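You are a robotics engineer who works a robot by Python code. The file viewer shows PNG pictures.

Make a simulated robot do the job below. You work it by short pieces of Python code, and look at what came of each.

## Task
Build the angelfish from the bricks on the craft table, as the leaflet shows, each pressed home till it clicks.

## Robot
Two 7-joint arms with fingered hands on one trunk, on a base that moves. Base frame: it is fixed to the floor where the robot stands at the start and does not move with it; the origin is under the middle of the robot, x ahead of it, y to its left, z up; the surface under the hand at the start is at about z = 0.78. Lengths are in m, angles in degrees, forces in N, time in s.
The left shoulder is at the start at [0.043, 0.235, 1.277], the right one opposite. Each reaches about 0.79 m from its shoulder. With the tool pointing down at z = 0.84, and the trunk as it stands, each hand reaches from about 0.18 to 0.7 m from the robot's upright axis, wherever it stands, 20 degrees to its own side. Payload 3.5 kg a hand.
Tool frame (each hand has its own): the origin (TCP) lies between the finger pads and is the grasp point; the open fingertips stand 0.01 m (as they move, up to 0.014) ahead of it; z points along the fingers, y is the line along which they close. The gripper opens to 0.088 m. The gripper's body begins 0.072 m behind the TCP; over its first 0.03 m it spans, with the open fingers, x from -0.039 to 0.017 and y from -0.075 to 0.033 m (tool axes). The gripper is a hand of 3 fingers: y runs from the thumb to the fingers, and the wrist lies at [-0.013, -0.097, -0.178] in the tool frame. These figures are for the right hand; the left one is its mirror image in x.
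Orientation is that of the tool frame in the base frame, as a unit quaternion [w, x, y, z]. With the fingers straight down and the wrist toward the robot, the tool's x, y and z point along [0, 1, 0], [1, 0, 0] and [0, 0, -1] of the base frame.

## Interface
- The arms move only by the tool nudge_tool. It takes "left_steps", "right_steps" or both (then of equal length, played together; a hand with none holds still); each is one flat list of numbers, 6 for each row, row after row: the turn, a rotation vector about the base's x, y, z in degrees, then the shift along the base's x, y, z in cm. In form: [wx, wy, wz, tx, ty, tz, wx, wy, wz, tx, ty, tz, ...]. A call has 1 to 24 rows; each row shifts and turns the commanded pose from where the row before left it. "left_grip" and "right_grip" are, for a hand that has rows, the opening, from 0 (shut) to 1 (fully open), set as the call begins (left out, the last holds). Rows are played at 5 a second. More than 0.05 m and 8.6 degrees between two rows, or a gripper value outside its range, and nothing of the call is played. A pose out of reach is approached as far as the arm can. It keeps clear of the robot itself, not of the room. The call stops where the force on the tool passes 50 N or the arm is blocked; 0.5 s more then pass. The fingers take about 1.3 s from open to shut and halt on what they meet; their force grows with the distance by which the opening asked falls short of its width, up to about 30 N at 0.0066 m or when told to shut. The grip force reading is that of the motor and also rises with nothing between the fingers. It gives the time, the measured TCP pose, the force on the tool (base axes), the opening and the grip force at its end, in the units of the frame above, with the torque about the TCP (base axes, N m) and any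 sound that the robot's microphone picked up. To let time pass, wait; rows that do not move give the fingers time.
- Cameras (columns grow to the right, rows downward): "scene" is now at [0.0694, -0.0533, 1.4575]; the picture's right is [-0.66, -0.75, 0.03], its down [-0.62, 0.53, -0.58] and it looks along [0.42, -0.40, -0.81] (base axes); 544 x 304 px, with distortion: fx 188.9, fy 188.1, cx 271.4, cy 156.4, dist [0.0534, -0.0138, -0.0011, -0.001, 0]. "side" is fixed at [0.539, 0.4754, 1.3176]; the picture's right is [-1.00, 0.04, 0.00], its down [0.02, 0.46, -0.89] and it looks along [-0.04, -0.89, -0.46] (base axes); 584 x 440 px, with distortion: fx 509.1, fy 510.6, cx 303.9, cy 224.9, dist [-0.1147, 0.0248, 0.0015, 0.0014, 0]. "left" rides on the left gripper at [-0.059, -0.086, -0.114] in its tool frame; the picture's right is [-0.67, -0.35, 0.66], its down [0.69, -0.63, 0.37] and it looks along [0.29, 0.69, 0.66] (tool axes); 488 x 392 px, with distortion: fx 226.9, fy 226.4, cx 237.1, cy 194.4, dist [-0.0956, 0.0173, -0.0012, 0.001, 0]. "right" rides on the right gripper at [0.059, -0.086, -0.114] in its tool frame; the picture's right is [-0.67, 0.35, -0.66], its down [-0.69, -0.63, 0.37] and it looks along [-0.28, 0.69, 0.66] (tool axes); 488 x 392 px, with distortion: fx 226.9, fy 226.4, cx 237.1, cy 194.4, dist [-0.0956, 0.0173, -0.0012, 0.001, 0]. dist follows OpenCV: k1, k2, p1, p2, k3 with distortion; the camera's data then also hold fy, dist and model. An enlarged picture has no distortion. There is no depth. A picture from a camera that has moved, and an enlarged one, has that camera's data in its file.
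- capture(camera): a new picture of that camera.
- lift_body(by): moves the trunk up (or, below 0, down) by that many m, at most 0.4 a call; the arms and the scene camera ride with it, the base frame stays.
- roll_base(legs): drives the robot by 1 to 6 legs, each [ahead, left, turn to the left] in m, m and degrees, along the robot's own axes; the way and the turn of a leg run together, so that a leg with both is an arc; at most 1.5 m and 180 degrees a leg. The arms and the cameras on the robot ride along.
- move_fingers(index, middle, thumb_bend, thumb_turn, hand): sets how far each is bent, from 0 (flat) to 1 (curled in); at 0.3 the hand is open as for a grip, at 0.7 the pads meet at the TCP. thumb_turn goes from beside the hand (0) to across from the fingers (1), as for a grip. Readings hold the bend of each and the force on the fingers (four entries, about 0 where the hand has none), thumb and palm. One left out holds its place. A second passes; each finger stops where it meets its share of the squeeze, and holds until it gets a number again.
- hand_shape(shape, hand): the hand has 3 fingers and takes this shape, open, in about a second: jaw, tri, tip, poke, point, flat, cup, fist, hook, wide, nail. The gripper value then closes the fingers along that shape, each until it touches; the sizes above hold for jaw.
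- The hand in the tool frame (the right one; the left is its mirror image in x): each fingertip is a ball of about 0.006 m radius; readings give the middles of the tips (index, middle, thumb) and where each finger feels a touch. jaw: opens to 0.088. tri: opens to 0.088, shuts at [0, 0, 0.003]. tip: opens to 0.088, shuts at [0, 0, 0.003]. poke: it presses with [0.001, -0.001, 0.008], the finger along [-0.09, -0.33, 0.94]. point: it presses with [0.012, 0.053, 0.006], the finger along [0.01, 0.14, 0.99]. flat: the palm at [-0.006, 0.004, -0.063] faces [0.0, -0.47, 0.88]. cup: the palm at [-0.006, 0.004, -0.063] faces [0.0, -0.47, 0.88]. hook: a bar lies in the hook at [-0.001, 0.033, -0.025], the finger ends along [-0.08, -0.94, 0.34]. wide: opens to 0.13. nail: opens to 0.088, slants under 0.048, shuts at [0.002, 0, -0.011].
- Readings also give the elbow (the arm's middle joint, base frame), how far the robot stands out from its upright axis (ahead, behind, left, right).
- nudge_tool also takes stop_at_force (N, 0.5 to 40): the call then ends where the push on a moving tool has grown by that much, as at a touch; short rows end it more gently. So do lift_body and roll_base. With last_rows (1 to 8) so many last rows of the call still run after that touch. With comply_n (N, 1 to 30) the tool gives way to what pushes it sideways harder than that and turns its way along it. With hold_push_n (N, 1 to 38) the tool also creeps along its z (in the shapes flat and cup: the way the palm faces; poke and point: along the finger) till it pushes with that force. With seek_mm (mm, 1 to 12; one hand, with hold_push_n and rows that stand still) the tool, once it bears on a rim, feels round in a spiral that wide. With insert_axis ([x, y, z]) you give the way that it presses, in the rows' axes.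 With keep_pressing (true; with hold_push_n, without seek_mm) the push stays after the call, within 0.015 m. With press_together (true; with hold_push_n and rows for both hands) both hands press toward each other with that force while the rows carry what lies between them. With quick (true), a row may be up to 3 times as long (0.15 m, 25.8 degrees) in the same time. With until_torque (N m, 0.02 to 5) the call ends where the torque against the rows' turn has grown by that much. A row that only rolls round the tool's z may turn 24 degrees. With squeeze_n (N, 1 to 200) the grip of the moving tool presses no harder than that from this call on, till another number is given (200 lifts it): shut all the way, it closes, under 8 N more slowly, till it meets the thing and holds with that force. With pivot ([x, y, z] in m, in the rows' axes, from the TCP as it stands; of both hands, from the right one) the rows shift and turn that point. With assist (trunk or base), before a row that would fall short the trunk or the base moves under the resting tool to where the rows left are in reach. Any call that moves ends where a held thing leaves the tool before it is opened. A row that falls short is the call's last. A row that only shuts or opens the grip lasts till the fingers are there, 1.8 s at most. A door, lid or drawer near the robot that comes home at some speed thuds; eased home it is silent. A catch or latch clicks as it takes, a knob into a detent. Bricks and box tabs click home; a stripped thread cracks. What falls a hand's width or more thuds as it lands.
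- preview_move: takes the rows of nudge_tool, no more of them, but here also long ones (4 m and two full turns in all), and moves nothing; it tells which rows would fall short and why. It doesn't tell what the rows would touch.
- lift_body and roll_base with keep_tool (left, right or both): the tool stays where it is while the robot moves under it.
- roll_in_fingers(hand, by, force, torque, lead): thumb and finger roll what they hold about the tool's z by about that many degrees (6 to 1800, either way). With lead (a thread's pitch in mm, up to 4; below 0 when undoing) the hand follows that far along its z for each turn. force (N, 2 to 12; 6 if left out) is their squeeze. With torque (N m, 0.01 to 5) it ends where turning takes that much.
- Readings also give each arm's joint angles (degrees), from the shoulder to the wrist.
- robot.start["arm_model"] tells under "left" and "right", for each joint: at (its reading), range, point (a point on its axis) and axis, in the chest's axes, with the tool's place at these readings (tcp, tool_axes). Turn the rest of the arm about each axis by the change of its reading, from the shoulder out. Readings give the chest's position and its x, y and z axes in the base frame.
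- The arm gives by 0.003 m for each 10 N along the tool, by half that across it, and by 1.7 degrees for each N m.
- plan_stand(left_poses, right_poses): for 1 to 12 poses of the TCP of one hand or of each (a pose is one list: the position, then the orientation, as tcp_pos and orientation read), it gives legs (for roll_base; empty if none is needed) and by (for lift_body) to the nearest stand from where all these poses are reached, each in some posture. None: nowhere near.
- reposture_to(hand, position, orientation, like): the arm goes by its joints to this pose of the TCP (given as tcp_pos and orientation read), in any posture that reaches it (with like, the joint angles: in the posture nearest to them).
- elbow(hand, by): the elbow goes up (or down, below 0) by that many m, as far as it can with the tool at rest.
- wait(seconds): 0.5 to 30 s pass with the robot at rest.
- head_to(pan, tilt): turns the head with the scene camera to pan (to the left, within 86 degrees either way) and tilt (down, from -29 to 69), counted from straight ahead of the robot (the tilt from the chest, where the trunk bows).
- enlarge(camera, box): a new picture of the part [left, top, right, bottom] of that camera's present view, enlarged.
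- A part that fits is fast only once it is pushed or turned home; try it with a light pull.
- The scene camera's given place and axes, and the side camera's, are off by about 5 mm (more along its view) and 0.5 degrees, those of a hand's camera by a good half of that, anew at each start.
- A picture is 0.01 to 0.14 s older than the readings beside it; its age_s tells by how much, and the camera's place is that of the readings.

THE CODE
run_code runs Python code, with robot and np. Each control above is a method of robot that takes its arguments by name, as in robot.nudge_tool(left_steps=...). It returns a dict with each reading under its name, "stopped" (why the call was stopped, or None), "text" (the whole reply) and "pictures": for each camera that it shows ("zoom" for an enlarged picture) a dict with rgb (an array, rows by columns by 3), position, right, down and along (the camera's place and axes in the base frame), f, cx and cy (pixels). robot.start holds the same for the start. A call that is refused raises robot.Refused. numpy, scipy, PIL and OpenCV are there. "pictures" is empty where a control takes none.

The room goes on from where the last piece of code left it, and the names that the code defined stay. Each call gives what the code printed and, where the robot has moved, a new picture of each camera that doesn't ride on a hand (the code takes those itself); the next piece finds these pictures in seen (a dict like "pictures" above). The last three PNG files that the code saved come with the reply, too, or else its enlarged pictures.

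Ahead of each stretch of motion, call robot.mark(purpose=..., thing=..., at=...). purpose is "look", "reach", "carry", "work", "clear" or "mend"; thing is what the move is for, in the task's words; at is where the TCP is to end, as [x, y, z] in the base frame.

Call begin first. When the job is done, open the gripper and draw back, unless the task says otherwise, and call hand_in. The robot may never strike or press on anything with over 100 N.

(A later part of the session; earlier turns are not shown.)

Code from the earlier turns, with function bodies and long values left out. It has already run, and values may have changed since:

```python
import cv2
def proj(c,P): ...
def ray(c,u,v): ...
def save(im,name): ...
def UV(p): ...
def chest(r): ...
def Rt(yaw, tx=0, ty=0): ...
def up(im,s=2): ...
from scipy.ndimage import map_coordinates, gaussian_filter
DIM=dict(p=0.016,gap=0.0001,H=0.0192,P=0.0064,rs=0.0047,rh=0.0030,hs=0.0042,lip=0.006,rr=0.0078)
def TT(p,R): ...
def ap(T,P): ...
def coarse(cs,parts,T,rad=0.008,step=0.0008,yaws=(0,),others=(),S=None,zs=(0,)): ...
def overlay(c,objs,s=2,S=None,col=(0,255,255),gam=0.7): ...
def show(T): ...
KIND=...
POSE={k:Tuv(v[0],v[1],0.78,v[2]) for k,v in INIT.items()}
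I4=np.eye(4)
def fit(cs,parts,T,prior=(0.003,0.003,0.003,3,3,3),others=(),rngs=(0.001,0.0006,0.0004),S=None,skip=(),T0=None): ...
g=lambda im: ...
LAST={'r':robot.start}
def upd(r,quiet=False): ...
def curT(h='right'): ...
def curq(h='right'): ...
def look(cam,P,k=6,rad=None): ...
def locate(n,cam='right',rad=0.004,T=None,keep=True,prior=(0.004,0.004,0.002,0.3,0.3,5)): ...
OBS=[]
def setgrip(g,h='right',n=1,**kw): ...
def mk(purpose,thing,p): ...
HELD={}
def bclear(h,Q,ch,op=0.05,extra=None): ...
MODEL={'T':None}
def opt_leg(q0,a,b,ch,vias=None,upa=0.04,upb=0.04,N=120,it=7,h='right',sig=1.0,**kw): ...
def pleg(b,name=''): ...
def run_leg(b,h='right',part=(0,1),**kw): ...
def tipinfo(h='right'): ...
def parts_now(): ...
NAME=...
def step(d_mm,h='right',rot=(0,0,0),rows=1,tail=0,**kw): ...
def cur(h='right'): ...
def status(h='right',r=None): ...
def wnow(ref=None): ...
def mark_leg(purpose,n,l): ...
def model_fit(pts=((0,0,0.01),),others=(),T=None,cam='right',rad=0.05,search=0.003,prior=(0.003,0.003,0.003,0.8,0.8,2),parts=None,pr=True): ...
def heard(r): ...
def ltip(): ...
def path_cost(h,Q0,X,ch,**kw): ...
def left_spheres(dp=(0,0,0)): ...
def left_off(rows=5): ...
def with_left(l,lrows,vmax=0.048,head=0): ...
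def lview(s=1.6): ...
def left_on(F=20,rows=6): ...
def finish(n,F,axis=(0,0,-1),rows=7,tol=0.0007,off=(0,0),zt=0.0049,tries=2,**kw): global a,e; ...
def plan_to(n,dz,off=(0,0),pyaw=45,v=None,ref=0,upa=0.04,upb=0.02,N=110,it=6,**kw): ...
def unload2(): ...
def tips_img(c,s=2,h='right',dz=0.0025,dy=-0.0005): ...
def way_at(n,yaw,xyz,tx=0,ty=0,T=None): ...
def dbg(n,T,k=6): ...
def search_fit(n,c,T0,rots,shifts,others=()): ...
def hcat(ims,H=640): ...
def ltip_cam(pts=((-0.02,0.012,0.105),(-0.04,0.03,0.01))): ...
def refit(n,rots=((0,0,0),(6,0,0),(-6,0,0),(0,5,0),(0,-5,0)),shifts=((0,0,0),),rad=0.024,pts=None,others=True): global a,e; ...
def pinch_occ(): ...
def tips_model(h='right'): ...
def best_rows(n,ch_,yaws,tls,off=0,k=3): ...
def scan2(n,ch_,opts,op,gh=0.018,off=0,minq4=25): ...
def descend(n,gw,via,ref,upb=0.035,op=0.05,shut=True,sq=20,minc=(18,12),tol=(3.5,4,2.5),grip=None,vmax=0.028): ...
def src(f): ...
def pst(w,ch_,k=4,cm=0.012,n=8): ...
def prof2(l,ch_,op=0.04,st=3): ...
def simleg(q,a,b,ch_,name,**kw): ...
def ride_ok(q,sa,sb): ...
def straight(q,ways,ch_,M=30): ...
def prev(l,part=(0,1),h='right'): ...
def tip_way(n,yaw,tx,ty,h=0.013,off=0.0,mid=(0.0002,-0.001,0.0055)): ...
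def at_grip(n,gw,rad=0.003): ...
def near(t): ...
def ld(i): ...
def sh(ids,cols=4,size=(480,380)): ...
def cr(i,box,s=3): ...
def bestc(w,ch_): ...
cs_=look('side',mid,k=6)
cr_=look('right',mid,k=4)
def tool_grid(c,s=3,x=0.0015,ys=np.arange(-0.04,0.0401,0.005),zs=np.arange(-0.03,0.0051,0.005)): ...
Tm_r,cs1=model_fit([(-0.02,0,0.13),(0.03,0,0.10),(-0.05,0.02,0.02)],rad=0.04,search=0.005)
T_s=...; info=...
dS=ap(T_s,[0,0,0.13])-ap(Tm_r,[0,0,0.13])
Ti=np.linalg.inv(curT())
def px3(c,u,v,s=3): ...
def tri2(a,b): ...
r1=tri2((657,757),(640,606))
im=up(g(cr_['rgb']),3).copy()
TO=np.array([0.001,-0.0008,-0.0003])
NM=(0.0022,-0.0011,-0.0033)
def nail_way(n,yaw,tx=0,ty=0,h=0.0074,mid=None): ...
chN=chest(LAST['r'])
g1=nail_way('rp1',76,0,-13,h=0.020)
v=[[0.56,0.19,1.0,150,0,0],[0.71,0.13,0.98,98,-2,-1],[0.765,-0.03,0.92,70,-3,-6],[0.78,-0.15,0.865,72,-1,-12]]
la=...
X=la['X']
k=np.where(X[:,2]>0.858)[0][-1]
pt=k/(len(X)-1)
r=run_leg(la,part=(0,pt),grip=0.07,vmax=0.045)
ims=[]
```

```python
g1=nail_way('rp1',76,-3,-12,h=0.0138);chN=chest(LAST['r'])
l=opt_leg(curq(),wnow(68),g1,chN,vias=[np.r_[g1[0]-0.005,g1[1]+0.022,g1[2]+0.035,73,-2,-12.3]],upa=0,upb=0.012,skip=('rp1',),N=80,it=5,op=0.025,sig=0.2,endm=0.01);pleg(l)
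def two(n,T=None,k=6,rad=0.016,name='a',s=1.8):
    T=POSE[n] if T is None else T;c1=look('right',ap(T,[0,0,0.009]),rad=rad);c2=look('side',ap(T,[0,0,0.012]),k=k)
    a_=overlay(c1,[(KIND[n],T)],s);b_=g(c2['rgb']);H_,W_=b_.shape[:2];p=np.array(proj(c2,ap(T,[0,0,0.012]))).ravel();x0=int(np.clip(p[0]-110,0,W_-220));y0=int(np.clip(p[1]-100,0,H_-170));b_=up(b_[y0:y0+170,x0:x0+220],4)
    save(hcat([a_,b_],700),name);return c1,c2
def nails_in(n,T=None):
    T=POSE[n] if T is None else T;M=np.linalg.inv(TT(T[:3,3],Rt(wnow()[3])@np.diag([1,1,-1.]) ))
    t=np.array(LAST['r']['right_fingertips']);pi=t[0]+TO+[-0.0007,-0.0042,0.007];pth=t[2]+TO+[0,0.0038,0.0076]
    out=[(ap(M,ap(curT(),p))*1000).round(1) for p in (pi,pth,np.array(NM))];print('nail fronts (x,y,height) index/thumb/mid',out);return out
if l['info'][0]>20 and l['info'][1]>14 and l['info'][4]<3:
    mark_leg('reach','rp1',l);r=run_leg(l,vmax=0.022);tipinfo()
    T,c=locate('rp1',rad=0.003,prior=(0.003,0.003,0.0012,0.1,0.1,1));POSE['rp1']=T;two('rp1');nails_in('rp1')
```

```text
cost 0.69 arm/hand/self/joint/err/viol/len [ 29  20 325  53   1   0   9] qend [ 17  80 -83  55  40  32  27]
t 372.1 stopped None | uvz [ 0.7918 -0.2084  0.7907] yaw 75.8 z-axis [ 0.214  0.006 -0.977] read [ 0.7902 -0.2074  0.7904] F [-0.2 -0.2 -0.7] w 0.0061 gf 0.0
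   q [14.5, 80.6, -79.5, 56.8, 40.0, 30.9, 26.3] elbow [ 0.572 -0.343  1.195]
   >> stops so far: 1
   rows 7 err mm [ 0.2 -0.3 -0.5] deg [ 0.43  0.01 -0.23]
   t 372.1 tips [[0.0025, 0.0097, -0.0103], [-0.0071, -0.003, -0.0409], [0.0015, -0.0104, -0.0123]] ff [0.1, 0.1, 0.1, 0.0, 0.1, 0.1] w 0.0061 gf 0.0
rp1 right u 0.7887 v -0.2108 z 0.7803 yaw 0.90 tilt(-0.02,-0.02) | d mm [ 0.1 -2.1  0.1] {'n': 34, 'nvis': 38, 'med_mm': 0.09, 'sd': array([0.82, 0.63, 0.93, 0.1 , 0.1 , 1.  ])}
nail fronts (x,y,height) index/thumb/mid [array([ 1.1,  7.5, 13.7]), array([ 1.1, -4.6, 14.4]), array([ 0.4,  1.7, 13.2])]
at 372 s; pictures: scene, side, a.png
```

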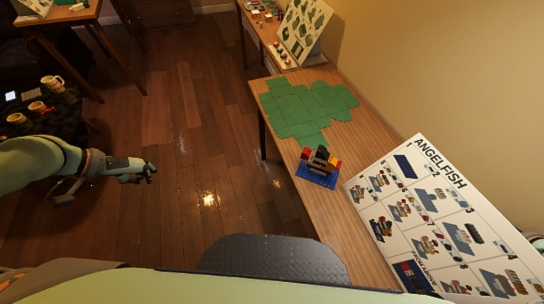

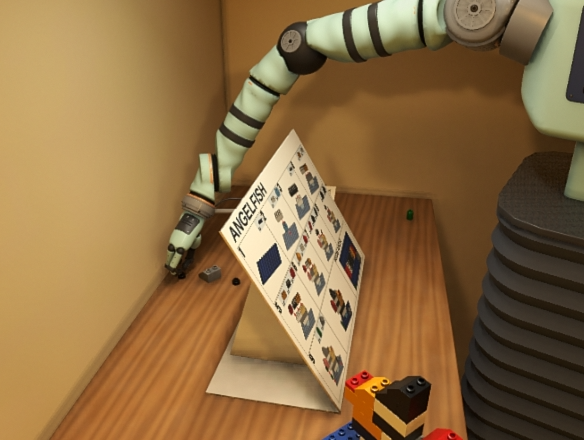

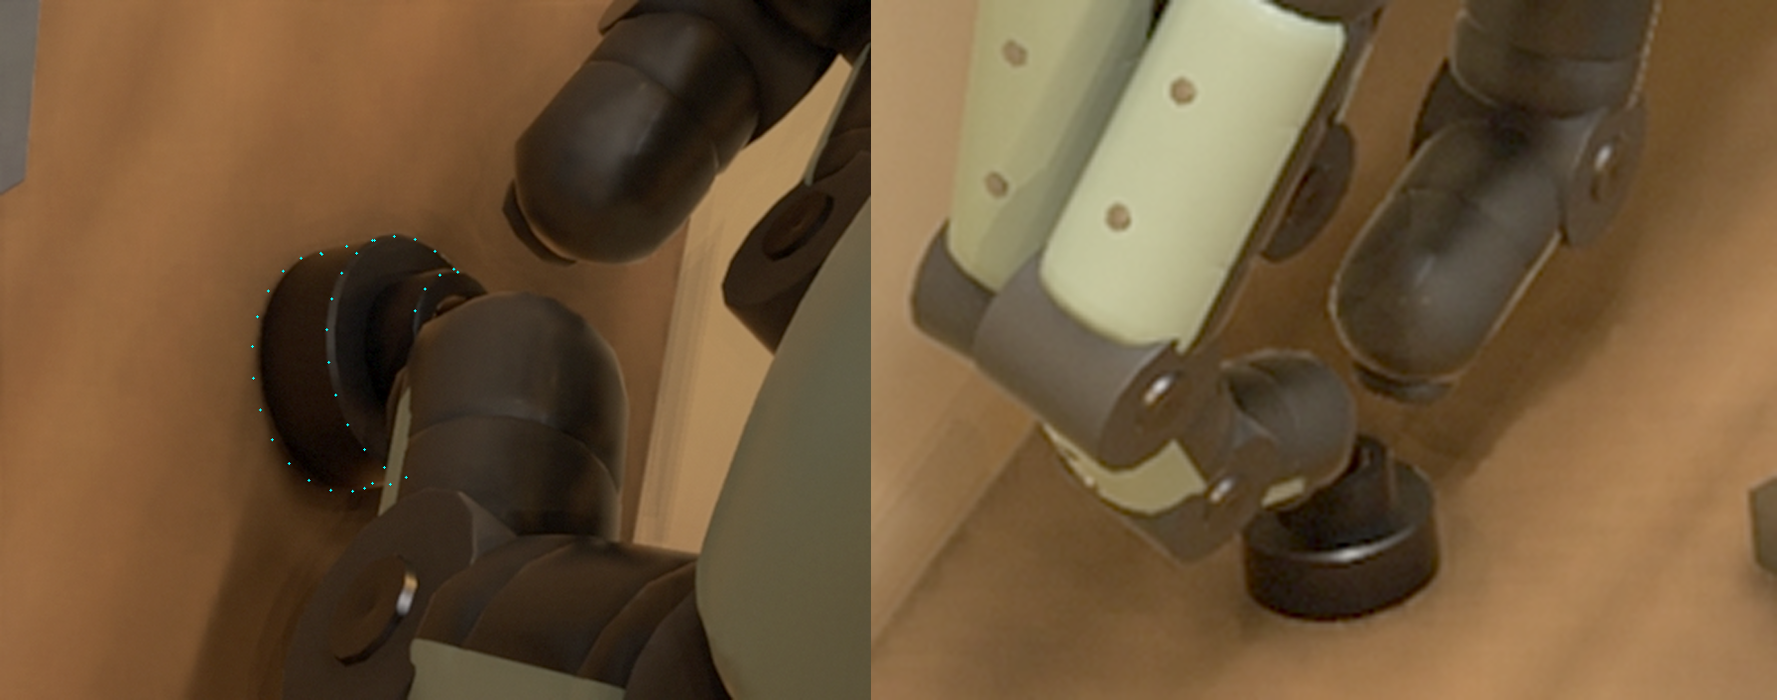

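```python
def sphere_fit(c,P,r,arcs,rng=0.0022,it=4,pri_r=0.0003):
    """ray to the centre of a ball from its silhouette; arcs in image degrees (0=right, 90=down)"""
    im=gaussian_filter(c['rgb'].astype(float)**0.6,(0.8,0.8,0));C=c['position'];P=np.array(P,float);ang=np.radians(np.concatenate([np.arange(a,b,4.) for a,b in arcs]));r0=r
    for k in range(it):
        d=P-C;D=np.linalg.norm(d);d/=D;e1=np.array(c['right'])-d*(d@c['right']);e1/=np.linalg.norm(e1);e2=np.cross(d,e1)
        N=np.cos(ang)[:,None]*e1+np.sin(ang)[:,None]*e2;ts=np.linspace(-rng,rng,61)*(1 if k==0 else 0.5 if k==1 else 0.25)
        pts=P+N[:,None]*(r+ts)[None,:,None];uv=np.array(proj(c,pts.reshape(-1,3))).reshape(len(ang),len(ts),-1)
        v=np.stack([map_coordinates(im[...,j],[uv[...,1],uv[...,0]],order=1,mode='nearest') for j in range(3)],-1);gr=np.linalg.norm(np.gradient(v,axis=1),axis=2);j=gr.argmax(1);t=ts[j];w=np.minimum(gr.max(1)/np.median(gr.max(1)),1.5)
        A=np.c_[np.cos(ang),np.sin(ang),np.ones(len(ang))];x=np.zeros(3)
        for rep in range(6):
            ww=w/(1+((t-A@x)/(0.0002 if rep>1 else 0.001))**2);x=np.linalg.lstsq(np.vstack([A*ww[:,None],[0,0,0.0004/pri_r]]),np.r_[t*ww,(r0-r)*0.0004/pri_r],rcond=None)[0]
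        P=P+e1*x[0]+e2*x[1];r+=x[2]
    return P,r,uv[np.arange(len(ang)),j][:,:2],np.median(np.abs(t-A@x))
def near2(p1,P1,p2,P2):
    ra=P1-p1;rb=P2-p2;ra/=np.linalg.norm(ra);rb/=np.linalg.norm(rb);t=np.linalg.lstsq(np.c_[ra,-rb],p2-p1,rcond=None)[0];A=p1+t[0]*ra;return A,np.linalg.norm(A-p2-t[1]*rb)
def pinch_view(n,T=None,arcs_s=((150,260),(20,75)),name='a',tilt=0.1):
    T=POSE[n] if T is None else T;Tt=curT();Ti=np.linalg.inv(Tt);t=np.array(LAST['r']['right_fingertips'])
    c1=look('right',ap(T,[0,0,0.011]),rad=0.017);c2=look('side',ap(T,[0,0,0.012]),k=6)
    Pi,ri,ui,mi=sphere_fit(c1,ap(Tt,t[0]+TO),0.0057,[(50,205)]);Pt,rt,ut,mt=sphere_fit(c1,ap(Tt,t[2]+TO),0.0061,[(200,365)])
    return c1,c2,Pi,ri,ui,Pt,rt,ut
c1,c2,Pi,ri,ui,Pt,rt,ut=pinch_view('rp1');Ti=np.linalg.inv(curT())
print('index',(ap(Ti,Pi)*1000).round(2),ri,'thumb',(ap(Ti,Pt)*1000).round(2),rt)
T=POSE['rp1'];c2['S']=np.zeros((1,4))+[0,0,5,0.001];c1['S']=np.array([np.r_[Pt,rt+0.0006],np.r_[Pt+curT()[:3,:3]@[0,-0.006,-0.001],rt+0.0008],np.r_[Pt+curT()[:3,:3]@[0,-0.013,-0.002],rt+0.002],np.r_[Pi,ri+0.001]])
T1,i1=fit([c1],[(KIND['rp1'],I4)],T,prior=(0.003,0.003,0.001,0.05,0.05,0.1),rngs=(0.001,0.0006,0.0004,0.0003));print(show(T1),i1)
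T2,s_=coarse([c2],[(KIND['rp1'],I4)],T,rad=0.006,step=0.0005);T2,i2=fit([c2],[(KIND['rp1'],I4)],T2,prior=(0.003,0.003,0.001,0.05,0.05,0.1),rngs=(0.001,0.0007,0.0005));print(show(T2),i2)
dS=T2[:3,3]-T1[:3,3]
Ps,rs,us,ms=sphere_fit(c2,Pt+dS,0.0062,[(140,215),(10,60)]);print(rs,ms)
def dots(im,uv,s,col=(255,0,255)):
    for p in uv: cv2.circle(im,(int((p[0]+0.5)*s),int((p[1]+0.5)*s)),1,col,-1)
    return im
a_=dots(dots(overlay(c1,[(KIND['rp1'],T1)],1.8).copy(),ui,1.8),ut,1.8);b_=dots(overlay(c2,[(KIND['rp1'],T2)],4).copy(),us,4);p=np.array(proj(c2,T2[:3,3])).ravel()*4;x0=int(p[0]-350);y0=int(p[1]-500)
save(hcat([a_,b_[y0:y0+650,x0:x0+700]],700),'a')
```

```text
index [ 3.23  7.6  -9.55] 0.005665746701293048 thumb [  3.08 -11.79 -11.87] 0.006342040195082347
u 0.7886 v -0.2108 z 0.7803 yaw 0.90 tilt(-0.02,-0.02) {'n': 32, 'nvis': 38, 'med_mm': 0.066, 'sd': array([0.73, 0.56, 0.82, 0.05, 0.05, 0.1 ])}
u 0.7868 v -0.2061 z 0.7803 yaw 0.90 tilt(-0.02,-0.02) {'n': 49, 'nvis': 53, 'med_mm': 0.22, 'sd': array([0.59, 1.32, 0.88, 0.05, 0.05, 0.1 ])}
0.006216679143388824 0.0001227433666389347
at 372 s; pictures: a.png
```

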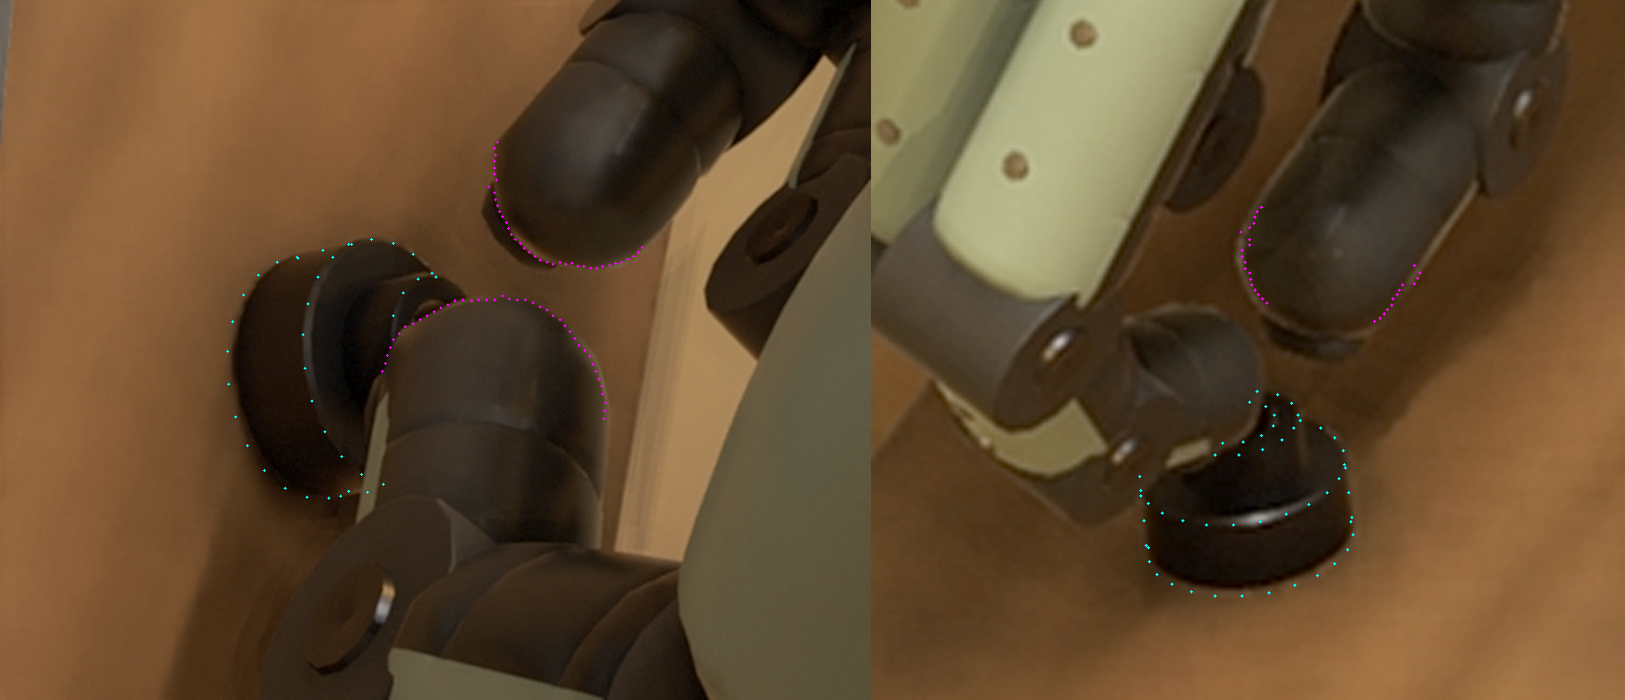

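```python
print(DIM);rr0=DIM['rr']
clean=[(n,c,T) for n,c,T in OBS if n in('rp1','rp2','grB','grA')];print([(n,round(float(np.linalg.norm(c['position']-T[:3,3])),2)) for n,c,T in clean])
for n,c,T in clean[-5:]:
    out=[]
    for rr in (0.0073,0.0075,0.0077,0.0079):
        DIM['rr']=rr
        try:
            T_,i_=fit([c],[(KIND[n],I4)],T,prior=(0.003,0.003,0.0003,0.05,0.05,0.1),rngs=(0.001,0.0007,0.0005));out.append((rr,i_['n'],i_['med_mm']))
        except Exception as ex: out.append(None)
    print(n,out)
out=[]
for rr in (0.0073,0.0075,0.0077,0.0079):
    DIM['rr']=rr;T_,i_=fit([c2],[(KIND['rp1'],I4)],T2,prior=(0.003,0.003,0.0003,0.05,0.05,0.1),rngs=(0.001,0.0007,0.0005));out.append((rr,i_['n'],i_['med_mm']))
print('side',out);DIM['rr']=rr0
n,c,T=[o for o in clean if o[0]=='rp1'][-2];n2,cg,Tg=[o for o in clean if o[0]=='grB'][-1]
def crp(c,T,kind,s=6,h=75):
    im=overlay(c,[(kind,T)],s);p=np.array(proj(c,ap(T,[0,0,0.007]))).ravel()*s;return im[max(0,int(p[1]-h*s)):int(p[1]+h*s),max(0,int(p[0]-h*s)):int(p[0]+h*s)]
save(hcat([crp(c,T,KIND['rp1']),crp(cg,Tg,KIND['grB'],h=95)],800),'a')
```

```text
{'p': 0.016, 'gap': np.float64(0.0002683922212539035), 'H': 0.0192, 'P': 0.0064, 'rs': np.float64(0.004566648265048351), 'rh': np.float64(0.002902104676369766), 'hs': np.float64(0.004259234345834688), 'lip': 0.007, 'rr': np.float64(0.007637367452181553)}
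[('grA', 0.29), ('grB', 0.39), ('rp1', 0.26), ('rp2', 0.24), ('grB', 0.23), ('rp1', 0.22), ('rp2', 0.18), ('rp1', 0.16)]
rp2 [(0.0073, 68, 0.114), (0.0075, 69, 0.095), (0.0077, 71, 0.117), (0.0079, 71, 0.186)]
grB [(0.0073, 76, 0.182), (0.0075, 81, 0.124), (0.0077, 80, 0.083), (0.0079, 81, 0.166)]
rp1 [(0.0073, 68, 0.141), (0.0075, 72, 0.1), (0.0077, 72, 0.097), (0.0079, 72, 0.174)]
rp2 [(0.0073, 10, 0.114), (0.0075, 10, 0.202), (0.0077, 10, 0.103), (0.0079, 10, 0.15)]
rp1 [(0.0073, 34, 0.134), (0.0075, 36, 0.112), (0.0077, 34, 0.086), (0.0079, 35, 0.117)]
side [(0.0073, 45, 0.149), (0.0075, 49, 0.155), (0.0077, 50, 0.246), (0.0079, 50, 0.365)]
at 372 s; pictures: a.png
```

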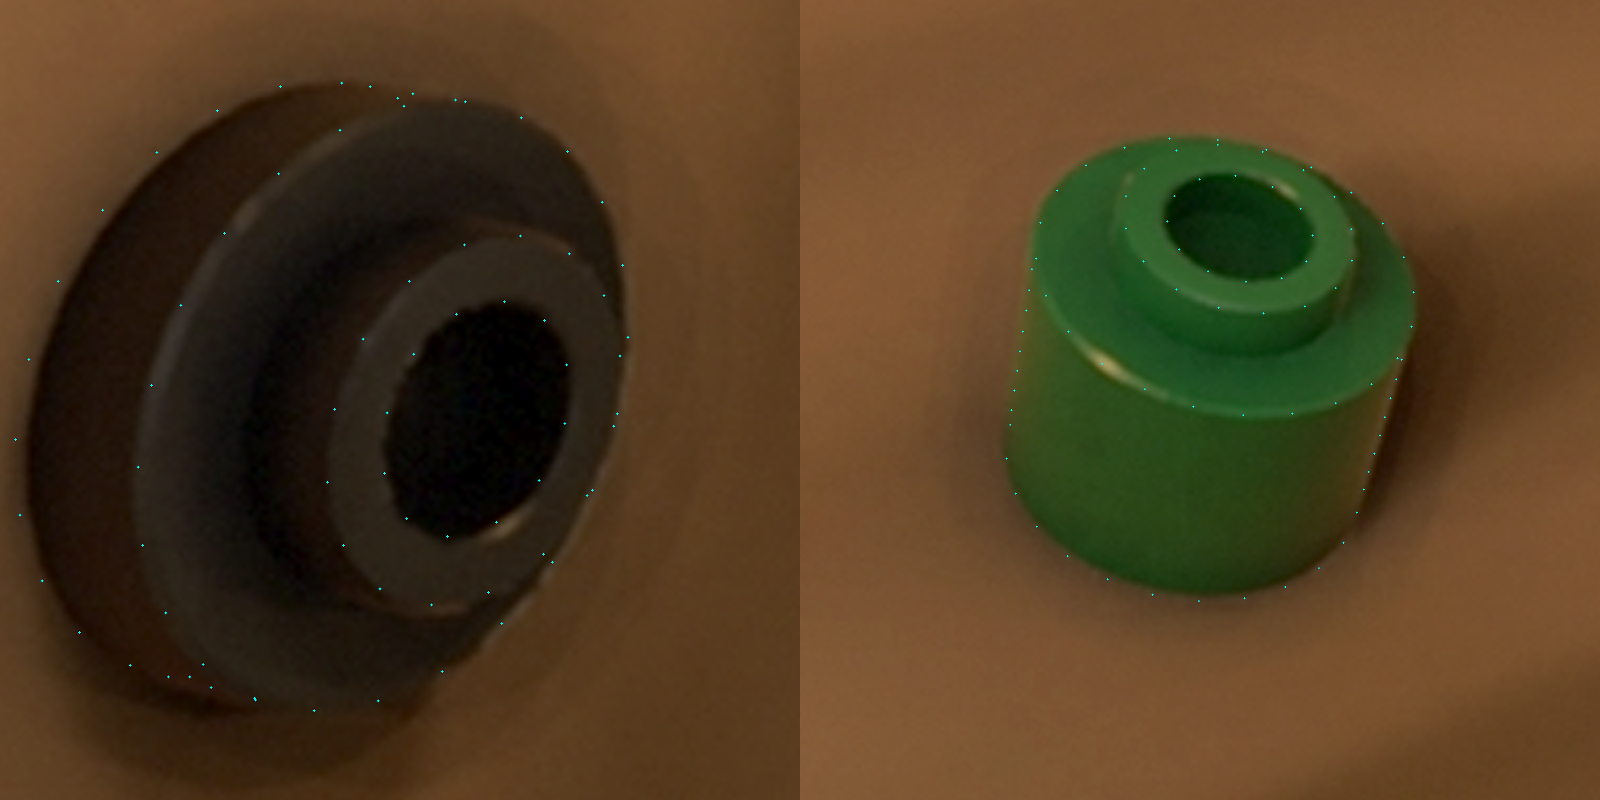

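```python
ref=[0,0,0.005]
A,miss=near2(c1['position'],ap(T1,ref),c2['position']-(Ps-Pt),ap(T2,ref)-(Ps-Pt));print('miss',miss*1000,'shift from hand-only',UV(A-ap(T1,ref))*1000)
T3=T1.copy();T3[:3,3]=A-ref
def rel_tips(T):
    M=np.linalg.inv(TT(T[:3,3],Rt(wnow()[3])@np.diag([1,1,-1.])));Rn=curT()[:3,:3]
    ni=Pi+Rn@[-0.001,-0.0038,0.0066];nt=Pt+Rn@[0,0.0038,0.0072]
    print('balls',(ap(M,Pi)*1000).round(1),(ap(M,Pt)*1000).round(1),'nail fronts (underside)',(ap(M,ni)*1000).round(1),(ap(M,nt)*1000).round(1));return ap(M,ni),ap(M,nt)
rel_tips(T1);rel_tips(T3)
# index nail front edge from the hand camera
for px in ((503,208),(545,259)):
    u,v=px[0]/700*392-0.5,px[1]/700*392-0.5
print(c1['rgb'].shape)
im=up(g(c1['rgb']),4).copy();Rn=curT()[:3,:3]
for dx in (-0.003,0,0.003):
    for P0,dy,dz in ((Pi,-0.0038,0.0066),(Pt,0.0038,0.0072)):
        p=(np.array(proj(c1,P0+Rn@[dx-(0.001 if dy<0 else 0),dy,dz])).ravel()[:2]+0.5)*4;cv2.circle(im,(int(p[0]),int(p[1])),3,(255,0,0),-1)
save(im[200:1200,500:1700],'a')
```

```text
miss 0.21934611211544341 shift from hand-only [ 0.3054  0.217  -0.3257]
balls [ 2.6 10.1 19.6] [ 3.  -9.4 20.7] nail fronts (underside) [ 0.3  6.7 13.1] [ 1.5 -5.2 13.9]
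balls [ 2.9  9.8 19.9] [ 3.2 -9.7 21. ] nail fronts (underside) [ 0.6  6.4 13.4] [ 1.7 -5.4 14.2]
(392, 488, 3)
at 372 s; pictures: a.png
```

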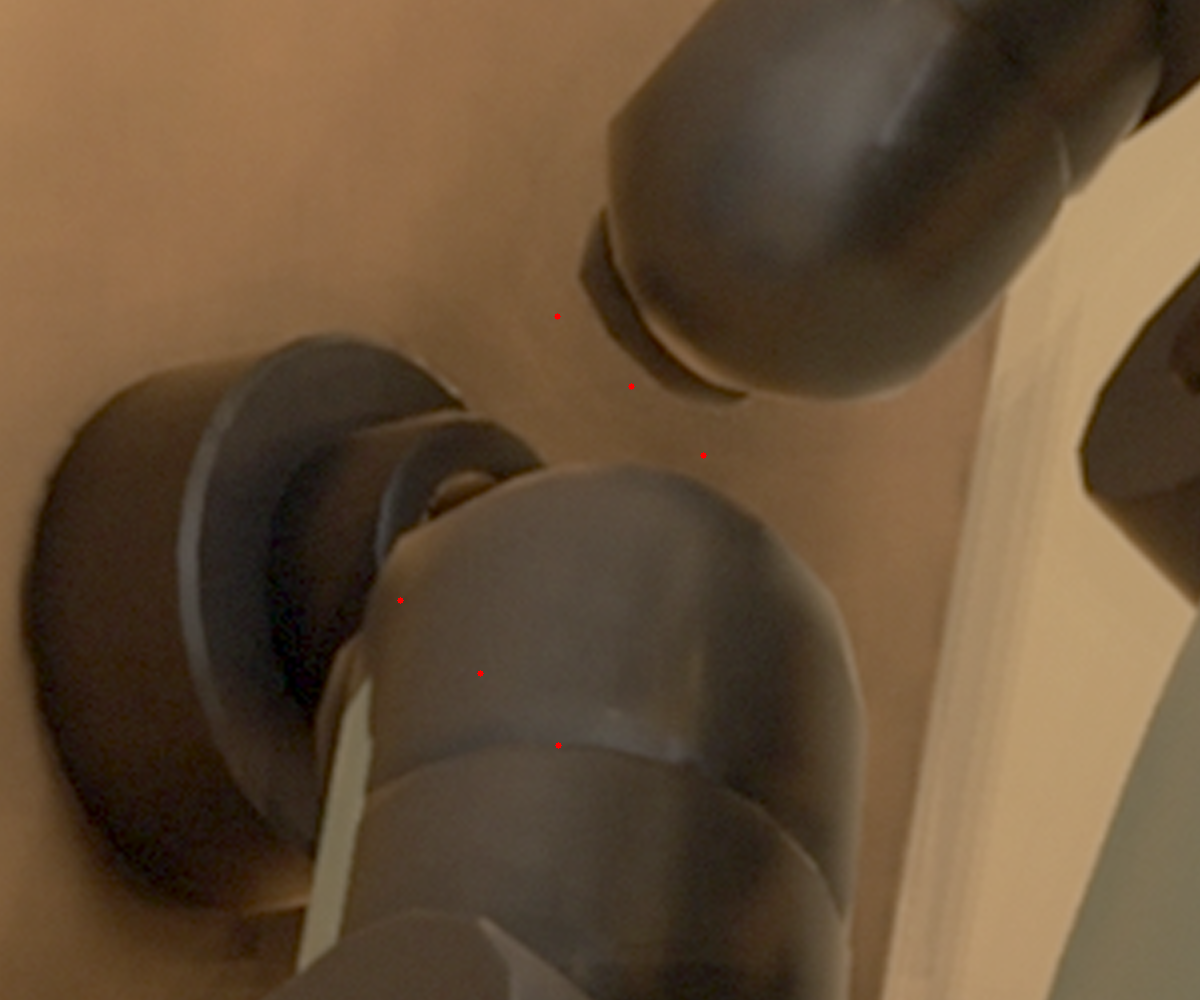

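```python
POSE['rp1']=T3
NI=np.array([-0.001,-0.0032,0.0061]);NT=np.array([0,0.0035,0.0071])
def hstep(x,y,z,rows=2,**kw):
    Rv=Rt(wnow()[3]);d=UV(Rv[:,0]*x+Rv[:,1]*y+np.array([0,0,z]));return step(list(d),rows=rows,**kw)
def pinch(n,T=None,side=True,name='a',free=False,arcs=[(140,215),(10,60)]):
    global Pi,Pt
    T=POSE[n] if T is None else T;c1,c2,Pi,ri,ui,Pt,rt,ut=pinch_view(n,T);Rn=curT()[:3,:3];Ti=np.linalg.inv(curT())
    c2['S']=np.array([np.r_[Pi+dS0,0.0075],np.r_[Pi+dS0+Rn@[0,0.01,-0.003],0.009],np.r_[Pi+dS0+Rn@[0,0.02,-0.008],0.01]])
    c1['S']=np.array([np.r_[Pt,rt+0.0006],np.r_[Pt+Rn@[0,-0.006,-0.001],rt+0.0008],np.r_[Pt+Rn@[0,-0.013,-0.002],rt+0.002],np.r_[Pt+Rn@[0.002,-0.001,0.005],0.0035],np.r_[Pi,ri+0.001]])
    pr_=(0.003,0.003,0.001,0.05,0.05,0.1) if not free else (0.003,0.003,0.003,8,8,0.1)
    T1,s_=coarse([c1],[(KIND[n],I4)],T,rad=0.002,step=0.0004,zs=(0,) if not free else (-0.001,0,0.001))
    T1,i1=fit([c1],[(KIND[n],I4)],T1,prior=pr_,rngs=(0.001,0.0006,0.0004,0.0003));print('hand',show(T1),i1['n'],i1['nvis'],i1['med_mm']);T3=T1
    ims=[dots(dots(overlay(c1,[(KIND[n],T1)],1.8).copy(),ui,1.8),ut,1.8)]
    if side:
        T2=T1.copy();T2[:3,3]+=dS0;T2,s_=coarse([c2],[(KIND[n],I4)],T2,rad=0.003,step=0.0005);T2,i2=fit([c2],[(KIND[n],I4)],T2,prior=(0.003,0.003,0.001,0.05,0.05,0.1),rngs=(0.001,0.0007,0.0005))
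        Ps,rs,us,ms=sphere_fit(c2,Pt+T2[:3,3]-T1[:3,3],0.0062,arcs)
        A,miss=near2(c1['position'],ap(T1,[0,0,0.005]),c2['position']-(Ps-Pt),ap(T2,[0,0,0.005])-(Ps-Pt));T3=T1.copy();T3[:3,3]+=A-ap(T1,[0,0,0.005]);print('side',i2['n'],i2['nvis'],i2['med_mm'],'miss %.2f'%(miss*1000),'shift',(UV(A-ap(T1,[0,0,0.005]))*1000).round(2))
        b_=dots(overlay(c2,[(KIND[n],T2)],4).copy(),us,4);p=np.array(proj(c2,T2[:3,3])).ravel()*4;x0=max(0,int(p[0]-350));y0=max(0,int(p[1]-500));ims.append(b_[y0:y0+650,x0:x0+700])
    M=np.linalg.inv(TT(T3[:3,3],Rt(wnow()[3])@np.diag([1,1,-1.])));ni=ap(M,Pi+Rn@NI);nt=ap(M,Pt+Rn@NT)
    print('balls in tool',(ap(Ti,Pi)*1000).round(1),(ap(Ti,Pt)*1000).round(1),'| nails rel. plate',(ni*1000).round(1),(nt*1000).round(1),'mid',((ni+nt)*500).round(2))
    if name: save(hcat(ims,700),name)
    return T3,(ni+nt)/2
dS0=T2[:3,3]-T1[:3,3]
mk('reach',NAME['rp1'],cur()[0]-[0,0,0.007]);r=hstep(-1.1,-0.6,-6.5);tipinfo()
T,m=pinch('rp1')
```

```text
t 372.8 stopped None | uvz [ 0.7925 -0.2084  0.7843] yaw 75.6 z-axis [ 0.215  0.006 -0.977] read [ 0.7926 -0.2084  0.7831] F [-0.3 -1.   0.7] w 0.0061 gf 0.1
   q [14.8, 79.0, -80.0, 54.6, 39.2, 31.7, 26.8] elbow [ 0.574 -0.338  1.189]
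   >> stops so far: 1
   t 372.8 tips [[0.0025, 0.0097, -0.0103], [-0.0071, -0.003, -0.0409], [0.0015, -0.0104, -0.0123]] ff [0.2, 0.1, 0.0, 0.1, 0.2, 0.0] w 0.0061 gf 0.1
hand u 0.7894 v -0.2094 z 0.7800 yaw 0.90 tilt(-0.02,-0.02) 25 27 0.091
side 34 37 0.118 miss 0.21 shift [-0.67 -0.48  0.66]
balls in tool [ 3.2  7.6 -9.6] [  3.  -11.7 -12. ] | nails rel. plate [-0.3  6.6  6.8] [ 0.7 -6.   7.3] mid [0.2  0.29 7.02]
at 373 s; pictures: scene, side, a.png
```

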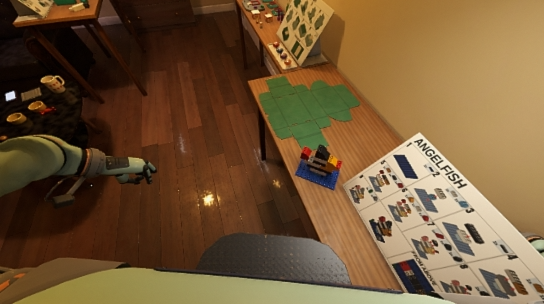

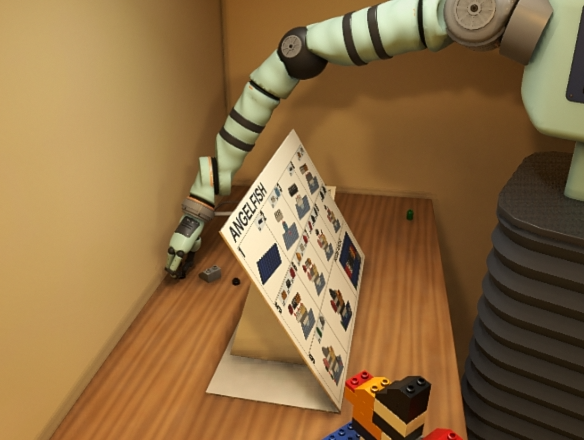

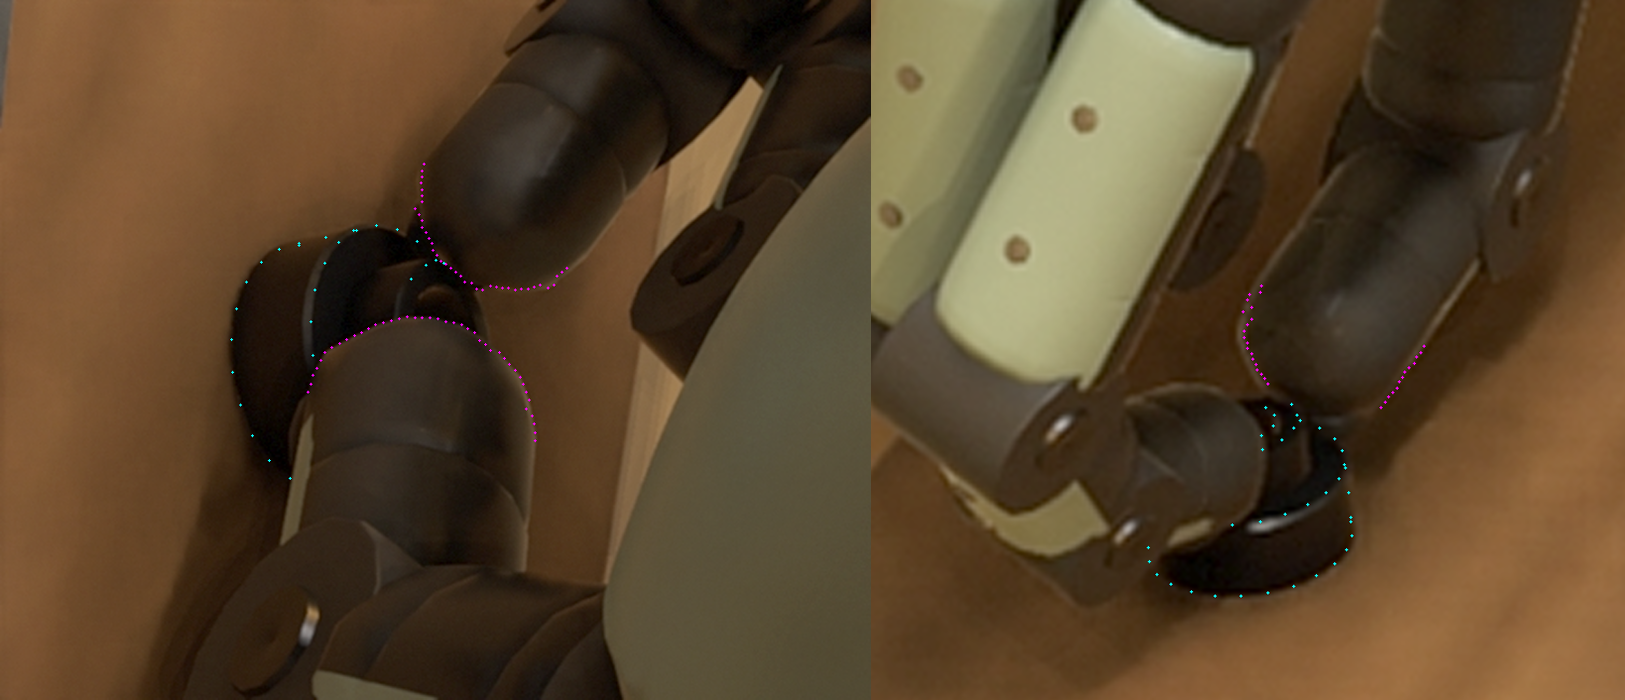

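```python
POSE['rp1']=T
setgrip(0,squeeze_n=6);print(heard(LAST['r']));T,m=pinch('rp1',free=True)
```

```text
t 373.7 stopped None | uvz [ 0.7924 -0.2083  0.7847] yaw 75.6 z-axis [ 0.215  0.006 -0.977] read [ 0.7925 -0.2084  0.7835] F [ 0.3 -0.9  1.6] w 0.0052 gf 6.3
   q [14.7, 79.1, -79.9, 54.8, 39.3, 31.6, 26.7] elbow [ 0.571 -0.339  1.189]
   >> stops so far: 1
   tips [[0.003, 0.0088, -0.0109], [-0.0069, -0.0033, -0.042], [0.002, -0.0089, -0.0112]] ff [5.3, 0.0, 0.0, 0.1, 5.2, 0.0]
[]
hand u 0.7891 v -0.2093 z 0.7801 yaw 0.91 tilt(1.56,-0.43) 22 23 0.04
side 31 32 0.122 miss 0.28 shift [ 0.05  0.03 -0.05]
balls in tool [  3.7   6.5 -10. ] [  2.6 -10.2 -11.3] | nails rel. plate [0.5 4.8 8.1] [ 0.5 -5.2  7.8] mid [ 0.53 -0.2   7.94]
at 374 s; pictures: scene, side, a.png
```

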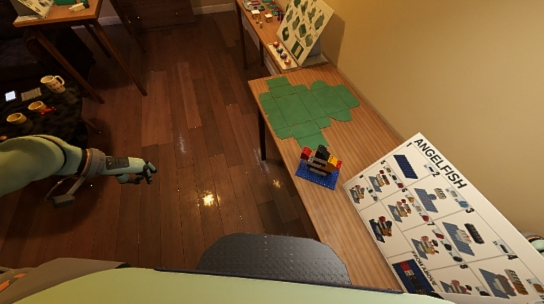

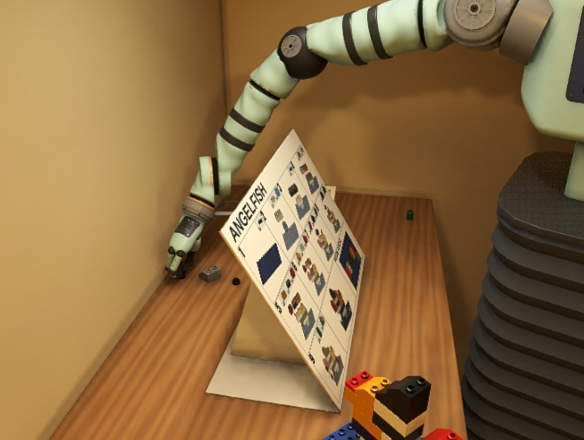

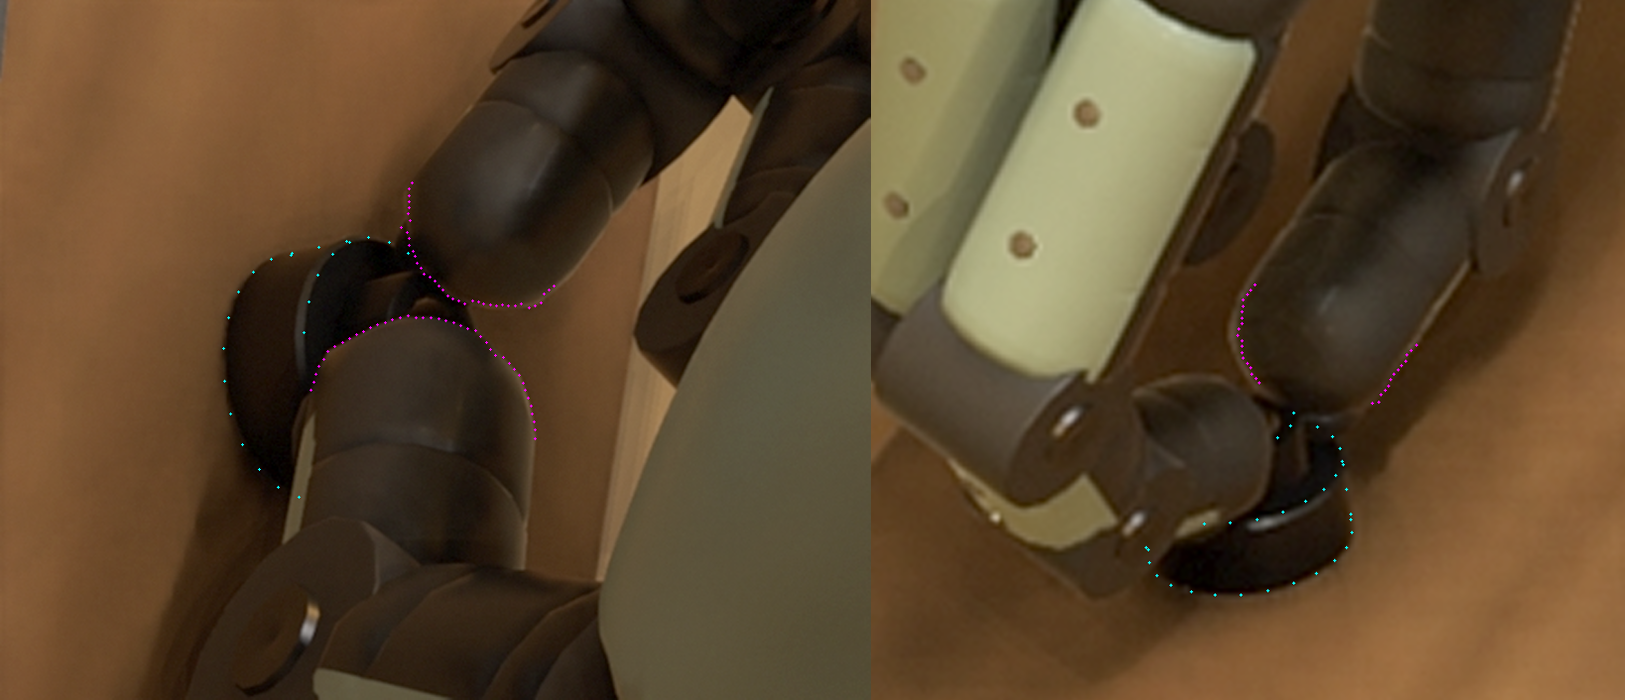

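```python
HELD['rp1']=np.linalg.inv(curT())@T;print(HELD['rp1'].round(4))
mk('carry',NAME['rp1'],cur()[0]+[0,0,0.004]);r=hstep(0,0,4.5,rows=1,tail=2);tipinfo();print(heard(r))
T,m=pinch('rp1',T=curT()@HELD['rp1']@TT([0,0,-0.001],np.eye(3)),free=True);H1=np.linalg.inv(curT())@T;print(H1.round(4))
```

```text
[[-0.9346  0.2678 -0.2341  0.0038]
 [ 0.2611  0.9634  0.0599 -0.002 ]
 [ 0.2416 -0.0052 -0.9704  0.0038]
 [ 0.      0.      0.      1.    ]]
t 374.6 stopped None | uvz [ 0.7918 -0.2088  0.7891] yaw 75.8 z-axis [ 0.214  0.007 -0.977] read [ 0.7917 -0.2081  0.7884] F [0.5 0.3 0.4] w 0.0037 gf 5.5
   q [14.7, 79.9, -79.7, 55.7, 39.5, 31.3, 26.8] elbow [ 0.577 -0.342  1.19 ]
   >> stops so far: 1
   t 374.6 tips [[0.003, 0.0088, -0.0109], [-0.0074, -0.0032, -0.0483], [0.0018, -0.0089, -0.0109]] ff [5.0, 0.0, 0.1, 0.0, 5.2, 0.1] w 0.0037 gf 5.5
[]
hand u 0.7893 v -0.2091 z 0.7831 yaw 1.06 tilt(0.92,-0.44) 22 24 0.047
side 30 36 0.263 miss 0.48 shift [-0.59 -0.43  0.59]
balls in tool [ 4.   6.4 -9.7] [  3.  -10.1 -10.8] | nails rel. plate [0.9 4.4 8.6] [ 0.8 -5.3  8.1] mid [ 0.85 -0.45  8.36]
[[-0.9373  0.2679 -0.2228  0.0039]
 [ 0.2618  0.9634  0.0572 -0.0018]
 [ 0.23   -0.0047 -0.9732  0.0047]
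 [ 0.      0.      0.      1.    ]]
at 375 s; pictures: scene, side, a.png
```

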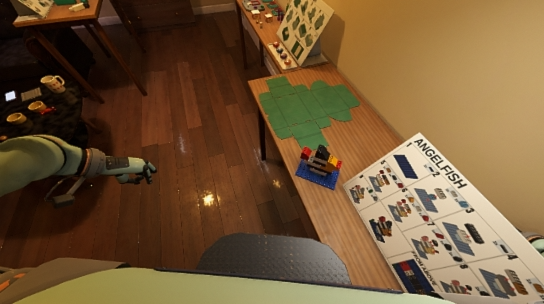

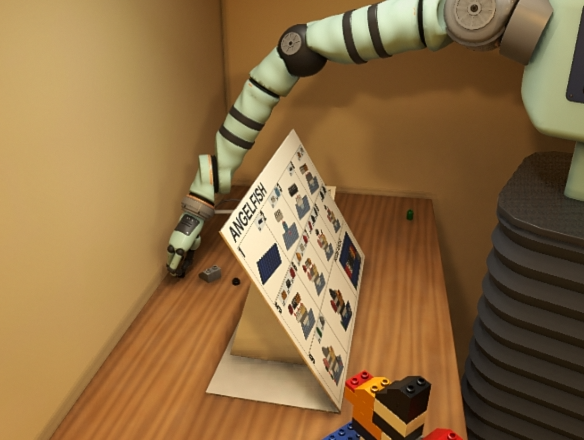

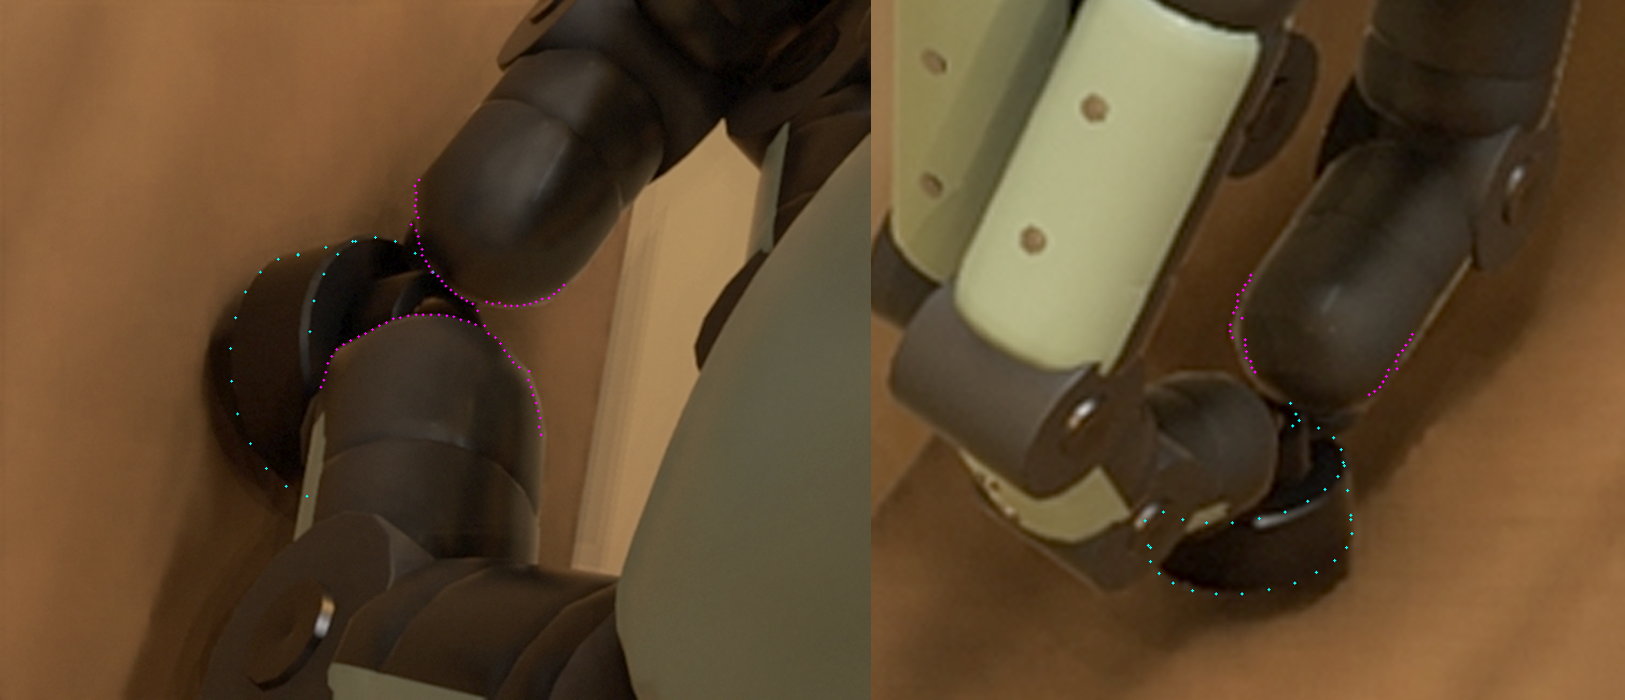

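```python
def fixzoom():
    key=('right',LAST['r']['time_s'])
    c=look('right',ap(curT(),[0.003,-0.002,-0.002]),rad=0.016);return c
ca=fixzoom();HELD['rp1']=H1
upd(robot.wait(seconds=2.0));status();tipinfo()
cb=fixzoom();T,m=pinch('rp1',T=curT()@HELD['rp1'],free=True);H2=np.linalg.inv(curT())@T;print(H2.round(4))
save(np.hstack([up(g(ca['rgb']),2),up(g(cb['rgb']),2)]),'b')
```

```text
t 376.6 stopped None | uvz [ 0.7919 -0.2088  0.7891] yaw 75.8 z-axis [ 0.214  0.007 -0.977] read [ 0.7918 -0.2082  0.7884] F [ 0.1 -0.5  0.4] w 0.0037 gf 5.8
   q [14.7, 79.9, -79.7, 55.7, 39.5, 31.3, 26.8] elbow [ 0.577 -0.342  1.19 ]
   t 376.6 tips [[0.003, 0.0088, -0.0109], [-0.0065, -0.0017, -0.0491], [0.0018, -0.0089, -0.0109]] ff [5.0, 0.1, 0.1, 0.0, 5.3, 0.1] w 0.0037 gf 5.8
hand u 0.7886 v -0.2097 z 0.7839 yaw 1.06 tilt(1.21,0.48) 22 24 0.103
side 28 39 0.266 miss 1.14 shift [ 0.37  0.27 -0.38]
balls in tool [ 4.   6.4 -9.7] [  2.9 -10.1 -10.8] | nails rel. plate [1.1 4.3 8.7] [ 1.  -5.4  8.3] mid [ 1.01 -0.53  8.51]
[[-0.9361  0.2715 -0.2235  0.0037]
 [ 0.2615  0.9624  0.0738 -0.0017]
 [ 0.2352  0.0106 -0.9719  0.0049]
 [ 0.      0.      0.      1.    ]]
at 377 s; pictures: scene, side, a.png, b.png
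```

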